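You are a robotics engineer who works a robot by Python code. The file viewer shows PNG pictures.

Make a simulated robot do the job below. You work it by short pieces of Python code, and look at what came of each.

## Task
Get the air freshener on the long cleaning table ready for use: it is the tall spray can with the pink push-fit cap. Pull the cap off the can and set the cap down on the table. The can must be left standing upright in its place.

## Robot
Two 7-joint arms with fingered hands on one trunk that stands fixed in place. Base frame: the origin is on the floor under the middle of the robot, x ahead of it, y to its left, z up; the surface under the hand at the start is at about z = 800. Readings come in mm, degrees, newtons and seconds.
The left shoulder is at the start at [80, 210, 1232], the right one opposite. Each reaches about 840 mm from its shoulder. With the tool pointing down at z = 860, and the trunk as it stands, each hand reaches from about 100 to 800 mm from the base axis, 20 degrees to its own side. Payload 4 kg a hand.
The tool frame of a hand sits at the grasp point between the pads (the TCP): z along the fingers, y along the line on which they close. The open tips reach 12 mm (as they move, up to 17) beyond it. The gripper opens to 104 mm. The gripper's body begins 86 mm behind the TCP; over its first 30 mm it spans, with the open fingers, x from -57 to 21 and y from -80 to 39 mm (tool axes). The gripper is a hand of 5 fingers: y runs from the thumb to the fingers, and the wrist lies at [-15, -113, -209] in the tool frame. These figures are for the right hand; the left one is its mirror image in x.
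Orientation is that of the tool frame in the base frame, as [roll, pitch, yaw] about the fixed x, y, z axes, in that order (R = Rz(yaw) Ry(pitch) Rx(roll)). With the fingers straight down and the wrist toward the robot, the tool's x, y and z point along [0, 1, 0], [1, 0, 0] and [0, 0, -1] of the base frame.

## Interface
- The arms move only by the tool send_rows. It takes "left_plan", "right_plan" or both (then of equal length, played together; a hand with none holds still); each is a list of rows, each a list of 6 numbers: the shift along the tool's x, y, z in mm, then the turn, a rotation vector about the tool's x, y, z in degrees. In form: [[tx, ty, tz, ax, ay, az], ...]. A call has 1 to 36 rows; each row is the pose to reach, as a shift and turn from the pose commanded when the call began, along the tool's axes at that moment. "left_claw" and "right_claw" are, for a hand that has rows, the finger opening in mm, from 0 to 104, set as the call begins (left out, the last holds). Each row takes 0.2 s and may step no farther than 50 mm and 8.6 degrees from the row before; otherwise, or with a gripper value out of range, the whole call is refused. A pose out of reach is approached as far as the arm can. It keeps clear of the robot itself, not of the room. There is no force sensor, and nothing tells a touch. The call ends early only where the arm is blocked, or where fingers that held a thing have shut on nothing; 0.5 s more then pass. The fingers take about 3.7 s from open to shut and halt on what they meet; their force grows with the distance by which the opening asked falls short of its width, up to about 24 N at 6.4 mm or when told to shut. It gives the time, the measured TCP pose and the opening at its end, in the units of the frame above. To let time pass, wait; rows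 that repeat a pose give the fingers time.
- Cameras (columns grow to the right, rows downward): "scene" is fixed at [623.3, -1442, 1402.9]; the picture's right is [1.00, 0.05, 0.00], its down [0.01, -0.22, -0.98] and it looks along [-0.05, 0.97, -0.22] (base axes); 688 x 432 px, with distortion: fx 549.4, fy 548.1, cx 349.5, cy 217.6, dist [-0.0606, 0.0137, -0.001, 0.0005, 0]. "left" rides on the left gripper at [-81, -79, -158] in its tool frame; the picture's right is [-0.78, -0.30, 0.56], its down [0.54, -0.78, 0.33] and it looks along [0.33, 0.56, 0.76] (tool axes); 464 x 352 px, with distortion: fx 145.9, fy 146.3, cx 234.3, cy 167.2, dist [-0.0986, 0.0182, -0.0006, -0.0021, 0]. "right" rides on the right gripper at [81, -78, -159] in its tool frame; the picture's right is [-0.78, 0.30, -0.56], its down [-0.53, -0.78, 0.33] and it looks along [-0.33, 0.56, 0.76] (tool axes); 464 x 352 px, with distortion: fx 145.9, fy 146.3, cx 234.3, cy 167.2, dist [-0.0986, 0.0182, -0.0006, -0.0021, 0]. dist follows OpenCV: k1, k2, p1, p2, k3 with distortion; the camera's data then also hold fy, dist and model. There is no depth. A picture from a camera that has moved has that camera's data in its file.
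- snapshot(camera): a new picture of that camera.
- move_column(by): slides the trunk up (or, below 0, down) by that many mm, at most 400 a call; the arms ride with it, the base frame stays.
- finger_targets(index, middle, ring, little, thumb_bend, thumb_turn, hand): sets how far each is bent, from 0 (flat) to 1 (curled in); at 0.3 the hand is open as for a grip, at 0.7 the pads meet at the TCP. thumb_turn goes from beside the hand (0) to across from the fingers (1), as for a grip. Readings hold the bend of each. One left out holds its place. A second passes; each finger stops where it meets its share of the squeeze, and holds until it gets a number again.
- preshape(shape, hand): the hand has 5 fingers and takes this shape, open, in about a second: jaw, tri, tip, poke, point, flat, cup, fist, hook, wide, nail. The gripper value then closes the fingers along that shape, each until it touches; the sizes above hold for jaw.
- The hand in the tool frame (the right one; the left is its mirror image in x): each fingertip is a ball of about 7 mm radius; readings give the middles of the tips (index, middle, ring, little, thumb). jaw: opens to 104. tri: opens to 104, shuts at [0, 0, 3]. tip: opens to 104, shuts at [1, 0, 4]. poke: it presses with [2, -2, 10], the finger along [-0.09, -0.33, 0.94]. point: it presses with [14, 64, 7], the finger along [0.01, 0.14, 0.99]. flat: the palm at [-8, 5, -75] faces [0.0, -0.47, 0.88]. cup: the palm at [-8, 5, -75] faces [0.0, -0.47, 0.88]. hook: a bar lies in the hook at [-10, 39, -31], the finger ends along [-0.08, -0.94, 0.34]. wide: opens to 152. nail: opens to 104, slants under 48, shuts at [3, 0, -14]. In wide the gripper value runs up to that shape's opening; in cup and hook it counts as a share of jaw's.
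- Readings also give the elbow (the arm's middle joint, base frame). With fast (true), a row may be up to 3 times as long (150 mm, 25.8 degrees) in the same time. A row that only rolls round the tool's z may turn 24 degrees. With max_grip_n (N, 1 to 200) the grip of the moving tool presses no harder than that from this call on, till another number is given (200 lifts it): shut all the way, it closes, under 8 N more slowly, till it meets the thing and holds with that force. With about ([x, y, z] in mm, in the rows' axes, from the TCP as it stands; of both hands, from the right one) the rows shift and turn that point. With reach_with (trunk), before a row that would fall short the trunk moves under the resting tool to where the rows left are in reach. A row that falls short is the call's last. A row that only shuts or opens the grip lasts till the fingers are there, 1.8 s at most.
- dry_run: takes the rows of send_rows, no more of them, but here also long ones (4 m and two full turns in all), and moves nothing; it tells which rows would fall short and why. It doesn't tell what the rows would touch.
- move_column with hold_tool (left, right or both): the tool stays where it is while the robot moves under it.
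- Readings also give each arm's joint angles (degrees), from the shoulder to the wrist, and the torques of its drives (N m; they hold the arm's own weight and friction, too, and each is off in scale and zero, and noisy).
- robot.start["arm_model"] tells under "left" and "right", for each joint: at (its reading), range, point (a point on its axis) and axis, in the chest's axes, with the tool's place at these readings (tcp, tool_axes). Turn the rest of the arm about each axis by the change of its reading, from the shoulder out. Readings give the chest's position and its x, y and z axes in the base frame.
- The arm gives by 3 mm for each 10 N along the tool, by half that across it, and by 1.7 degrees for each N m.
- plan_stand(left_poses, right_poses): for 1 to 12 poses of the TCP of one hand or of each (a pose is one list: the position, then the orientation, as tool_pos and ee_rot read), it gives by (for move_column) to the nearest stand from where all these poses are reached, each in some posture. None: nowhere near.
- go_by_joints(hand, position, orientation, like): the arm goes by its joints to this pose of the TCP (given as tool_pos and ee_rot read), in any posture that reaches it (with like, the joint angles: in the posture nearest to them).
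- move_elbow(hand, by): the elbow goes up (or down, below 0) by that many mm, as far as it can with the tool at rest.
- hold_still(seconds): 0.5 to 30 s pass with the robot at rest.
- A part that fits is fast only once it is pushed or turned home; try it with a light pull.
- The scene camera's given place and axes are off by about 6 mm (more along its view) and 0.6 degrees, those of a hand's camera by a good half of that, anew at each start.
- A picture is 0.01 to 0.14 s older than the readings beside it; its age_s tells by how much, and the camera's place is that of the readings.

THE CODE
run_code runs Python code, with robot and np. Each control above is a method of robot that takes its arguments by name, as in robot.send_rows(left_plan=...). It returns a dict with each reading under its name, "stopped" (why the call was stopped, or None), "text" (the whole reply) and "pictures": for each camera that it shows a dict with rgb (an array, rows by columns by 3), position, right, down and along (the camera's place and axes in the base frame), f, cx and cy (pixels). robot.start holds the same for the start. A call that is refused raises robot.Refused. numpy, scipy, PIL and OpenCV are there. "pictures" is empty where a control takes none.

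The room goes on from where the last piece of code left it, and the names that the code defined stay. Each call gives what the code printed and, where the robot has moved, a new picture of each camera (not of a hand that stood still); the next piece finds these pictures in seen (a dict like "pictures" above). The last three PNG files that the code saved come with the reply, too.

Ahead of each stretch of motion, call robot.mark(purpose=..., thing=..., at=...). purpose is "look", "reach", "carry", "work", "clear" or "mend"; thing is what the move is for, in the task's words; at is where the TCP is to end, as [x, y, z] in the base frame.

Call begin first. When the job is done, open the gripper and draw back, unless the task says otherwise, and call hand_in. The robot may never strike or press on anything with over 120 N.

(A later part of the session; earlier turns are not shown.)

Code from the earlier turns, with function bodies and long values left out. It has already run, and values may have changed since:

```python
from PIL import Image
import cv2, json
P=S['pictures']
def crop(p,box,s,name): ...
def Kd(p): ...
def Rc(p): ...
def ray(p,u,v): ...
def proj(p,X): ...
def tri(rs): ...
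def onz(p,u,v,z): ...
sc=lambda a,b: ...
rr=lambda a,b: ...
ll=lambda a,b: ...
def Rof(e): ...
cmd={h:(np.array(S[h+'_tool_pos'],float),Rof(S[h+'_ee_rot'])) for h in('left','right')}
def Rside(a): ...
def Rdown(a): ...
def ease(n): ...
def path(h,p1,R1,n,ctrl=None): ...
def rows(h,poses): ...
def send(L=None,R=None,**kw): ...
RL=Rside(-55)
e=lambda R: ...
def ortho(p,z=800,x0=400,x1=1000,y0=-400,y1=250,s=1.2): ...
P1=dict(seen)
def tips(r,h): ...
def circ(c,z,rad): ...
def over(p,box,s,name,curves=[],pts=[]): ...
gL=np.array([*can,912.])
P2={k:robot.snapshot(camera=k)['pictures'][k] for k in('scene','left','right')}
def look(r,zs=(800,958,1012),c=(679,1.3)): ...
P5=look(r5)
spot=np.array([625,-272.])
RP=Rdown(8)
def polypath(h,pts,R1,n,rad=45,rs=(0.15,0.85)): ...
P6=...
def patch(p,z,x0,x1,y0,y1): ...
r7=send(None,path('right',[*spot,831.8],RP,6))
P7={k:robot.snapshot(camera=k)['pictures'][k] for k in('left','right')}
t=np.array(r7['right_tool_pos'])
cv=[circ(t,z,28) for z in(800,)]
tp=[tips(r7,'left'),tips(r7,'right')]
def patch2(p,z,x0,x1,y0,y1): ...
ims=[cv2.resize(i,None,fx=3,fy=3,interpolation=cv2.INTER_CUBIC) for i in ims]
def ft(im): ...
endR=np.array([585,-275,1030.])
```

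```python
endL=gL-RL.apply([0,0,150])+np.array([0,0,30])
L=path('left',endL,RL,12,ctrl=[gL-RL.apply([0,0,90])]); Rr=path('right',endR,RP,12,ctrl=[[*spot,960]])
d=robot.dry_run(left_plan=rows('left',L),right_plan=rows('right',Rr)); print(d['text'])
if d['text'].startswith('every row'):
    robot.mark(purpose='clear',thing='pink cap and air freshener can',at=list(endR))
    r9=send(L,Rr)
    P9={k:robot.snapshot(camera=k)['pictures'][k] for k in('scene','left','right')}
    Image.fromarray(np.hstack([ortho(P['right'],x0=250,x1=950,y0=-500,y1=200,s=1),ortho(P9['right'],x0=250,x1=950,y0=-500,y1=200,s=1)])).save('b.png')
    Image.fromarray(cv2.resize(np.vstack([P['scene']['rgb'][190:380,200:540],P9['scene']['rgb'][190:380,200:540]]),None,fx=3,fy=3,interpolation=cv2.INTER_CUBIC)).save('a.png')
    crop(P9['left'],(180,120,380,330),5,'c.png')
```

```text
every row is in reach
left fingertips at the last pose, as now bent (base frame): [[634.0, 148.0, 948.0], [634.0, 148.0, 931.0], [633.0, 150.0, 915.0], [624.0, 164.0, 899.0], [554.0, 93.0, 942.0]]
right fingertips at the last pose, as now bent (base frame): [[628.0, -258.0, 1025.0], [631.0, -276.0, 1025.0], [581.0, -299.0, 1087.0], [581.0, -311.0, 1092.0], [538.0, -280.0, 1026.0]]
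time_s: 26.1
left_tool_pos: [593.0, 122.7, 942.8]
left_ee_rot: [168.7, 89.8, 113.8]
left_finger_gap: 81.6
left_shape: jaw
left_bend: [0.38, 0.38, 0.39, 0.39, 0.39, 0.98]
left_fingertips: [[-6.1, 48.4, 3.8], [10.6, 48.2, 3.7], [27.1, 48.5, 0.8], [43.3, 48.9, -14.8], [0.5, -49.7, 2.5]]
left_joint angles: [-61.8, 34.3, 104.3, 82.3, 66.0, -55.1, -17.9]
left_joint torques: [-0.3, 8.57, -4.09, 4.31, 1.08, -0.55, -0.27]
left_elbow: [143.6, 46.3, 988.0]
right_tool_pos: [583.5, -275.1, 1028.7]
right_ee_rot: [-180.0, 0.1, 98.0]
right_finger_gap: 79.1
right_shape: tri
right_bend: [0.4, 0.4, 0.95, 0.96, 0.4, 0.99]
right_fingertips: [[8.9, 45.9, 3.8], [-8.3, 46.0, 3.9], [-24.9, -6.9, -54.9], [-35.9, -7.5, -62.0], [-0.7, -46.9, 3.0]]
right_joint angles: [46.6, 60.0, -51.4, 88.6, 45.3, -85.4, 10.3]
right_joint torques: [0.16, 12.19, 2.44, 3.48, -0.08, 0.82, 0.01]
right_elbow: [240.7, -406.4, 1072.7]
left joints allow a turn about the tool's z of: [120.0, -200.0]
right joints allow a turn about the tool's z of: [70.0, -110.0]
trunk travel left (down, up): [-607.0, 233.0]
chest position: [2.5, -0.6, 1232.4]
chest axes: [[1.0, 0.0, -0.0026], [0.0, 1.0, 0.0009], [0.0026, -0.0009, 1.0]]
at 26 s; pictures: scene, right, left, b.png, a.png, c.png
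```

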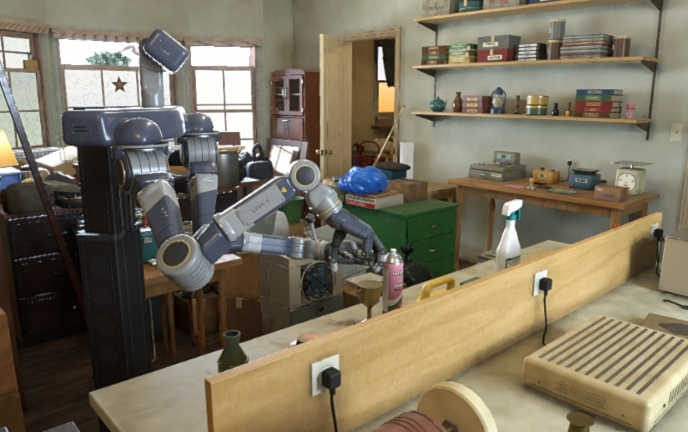

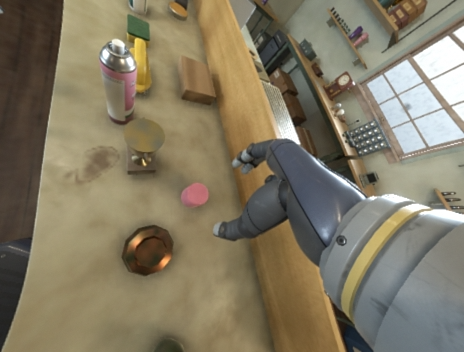

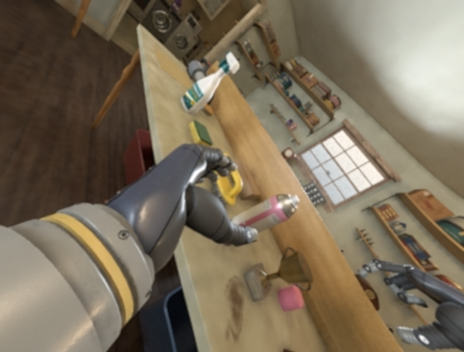

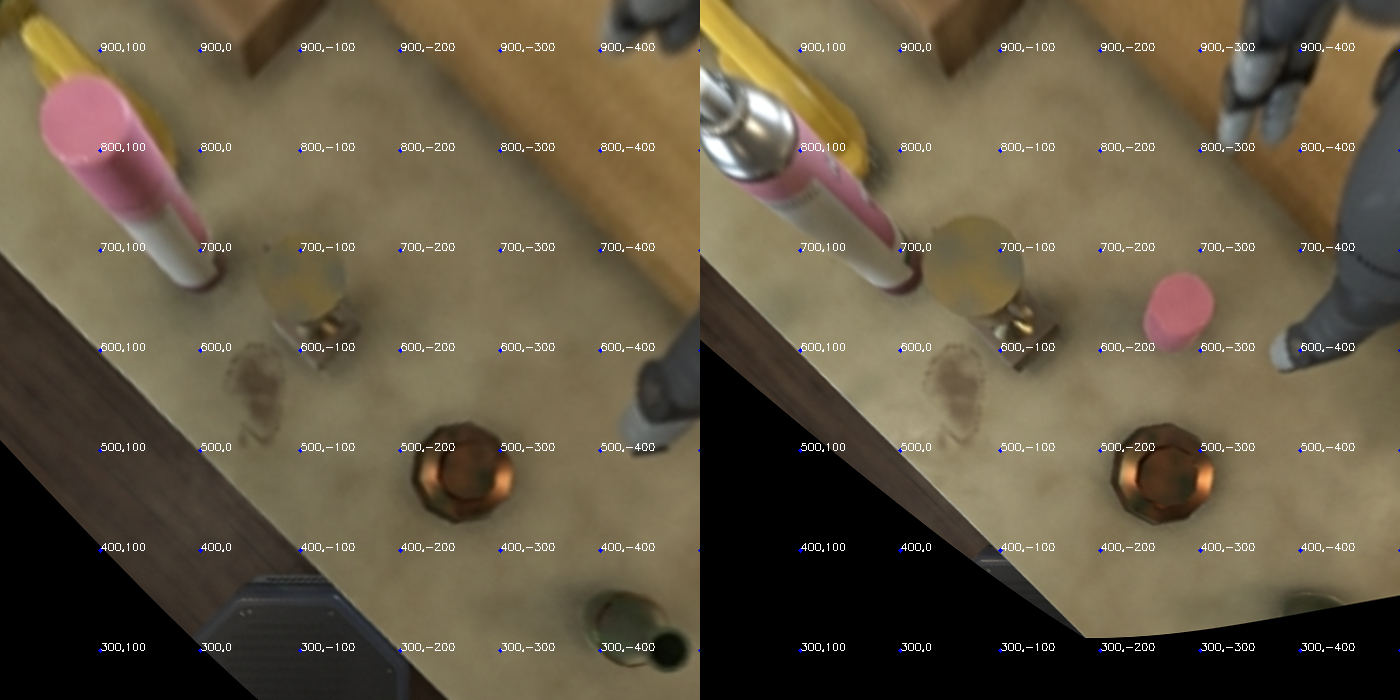

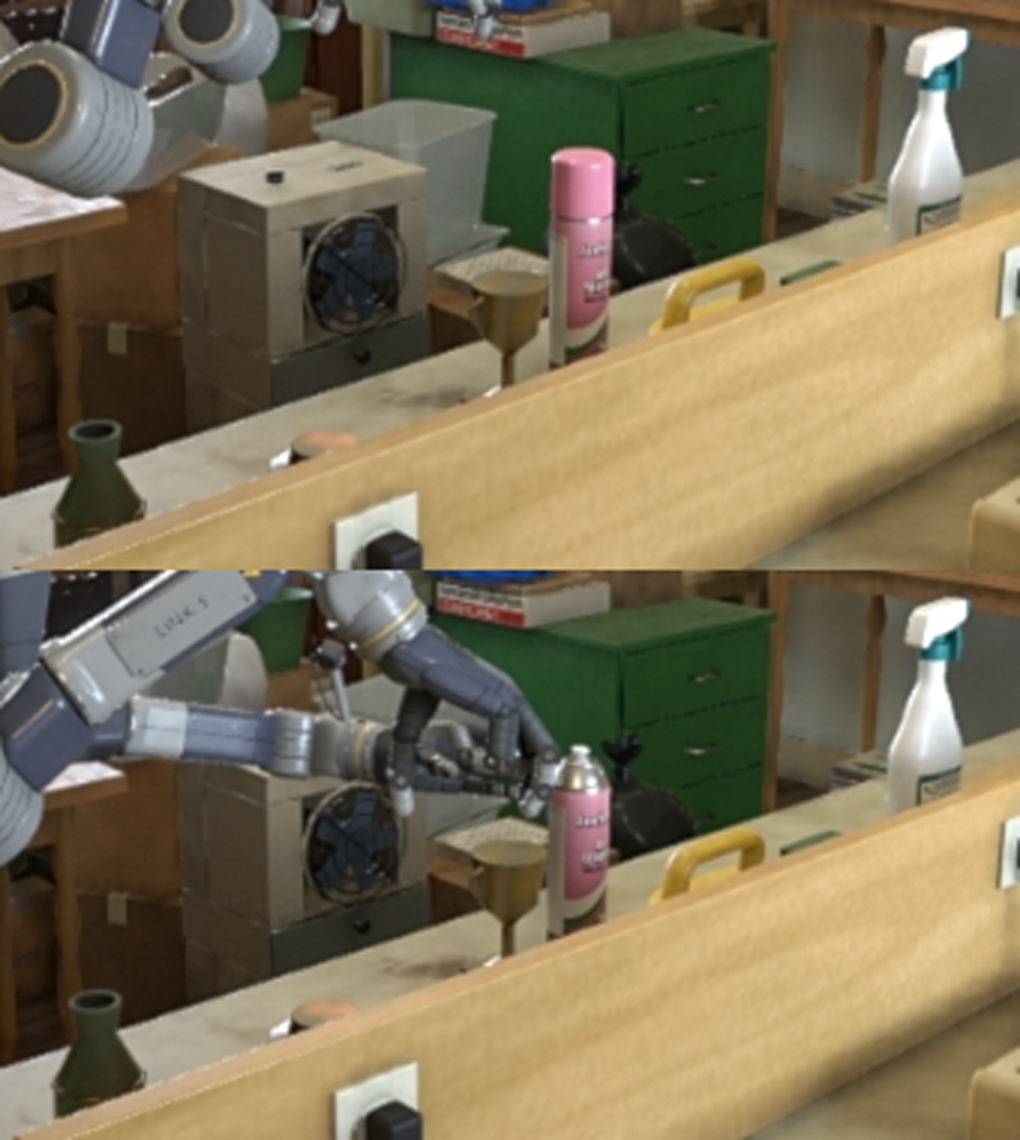

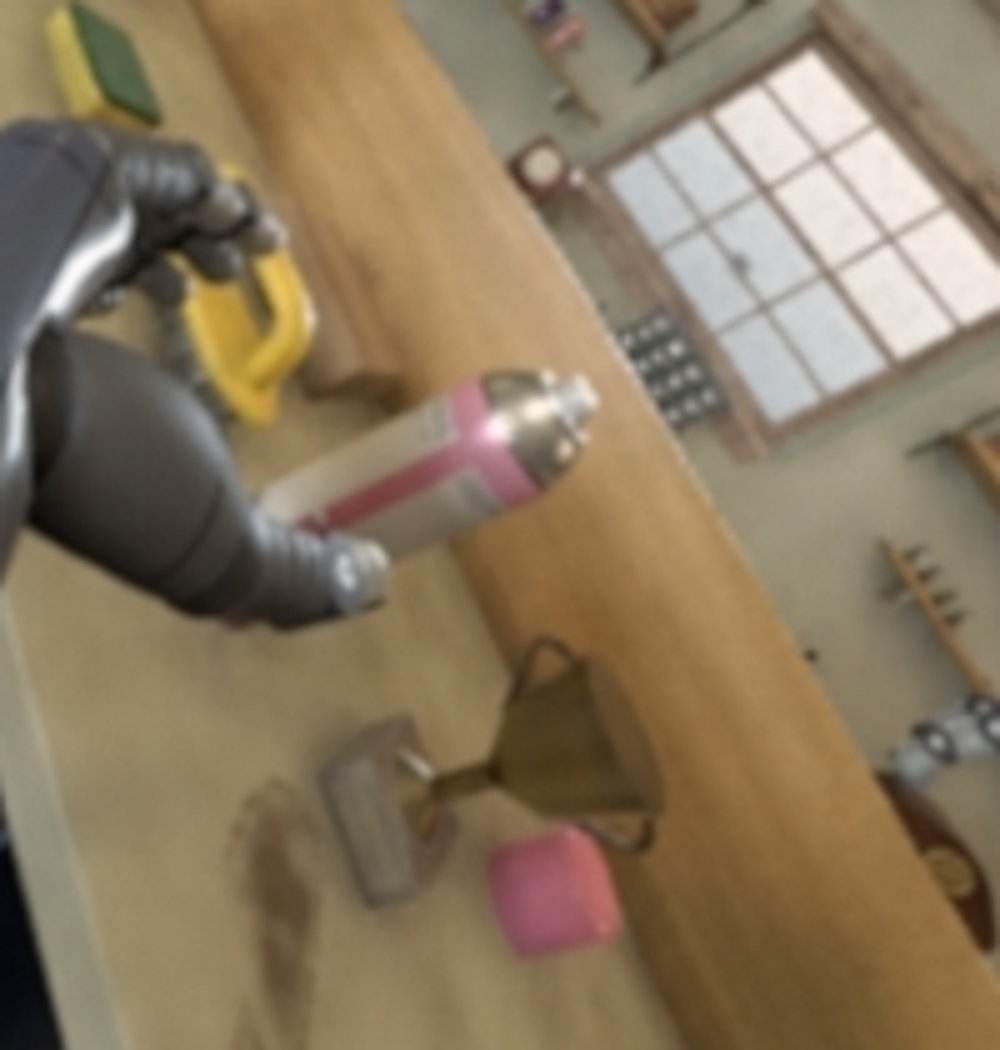

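Request:
hand_in()

```text
Handed in.
```

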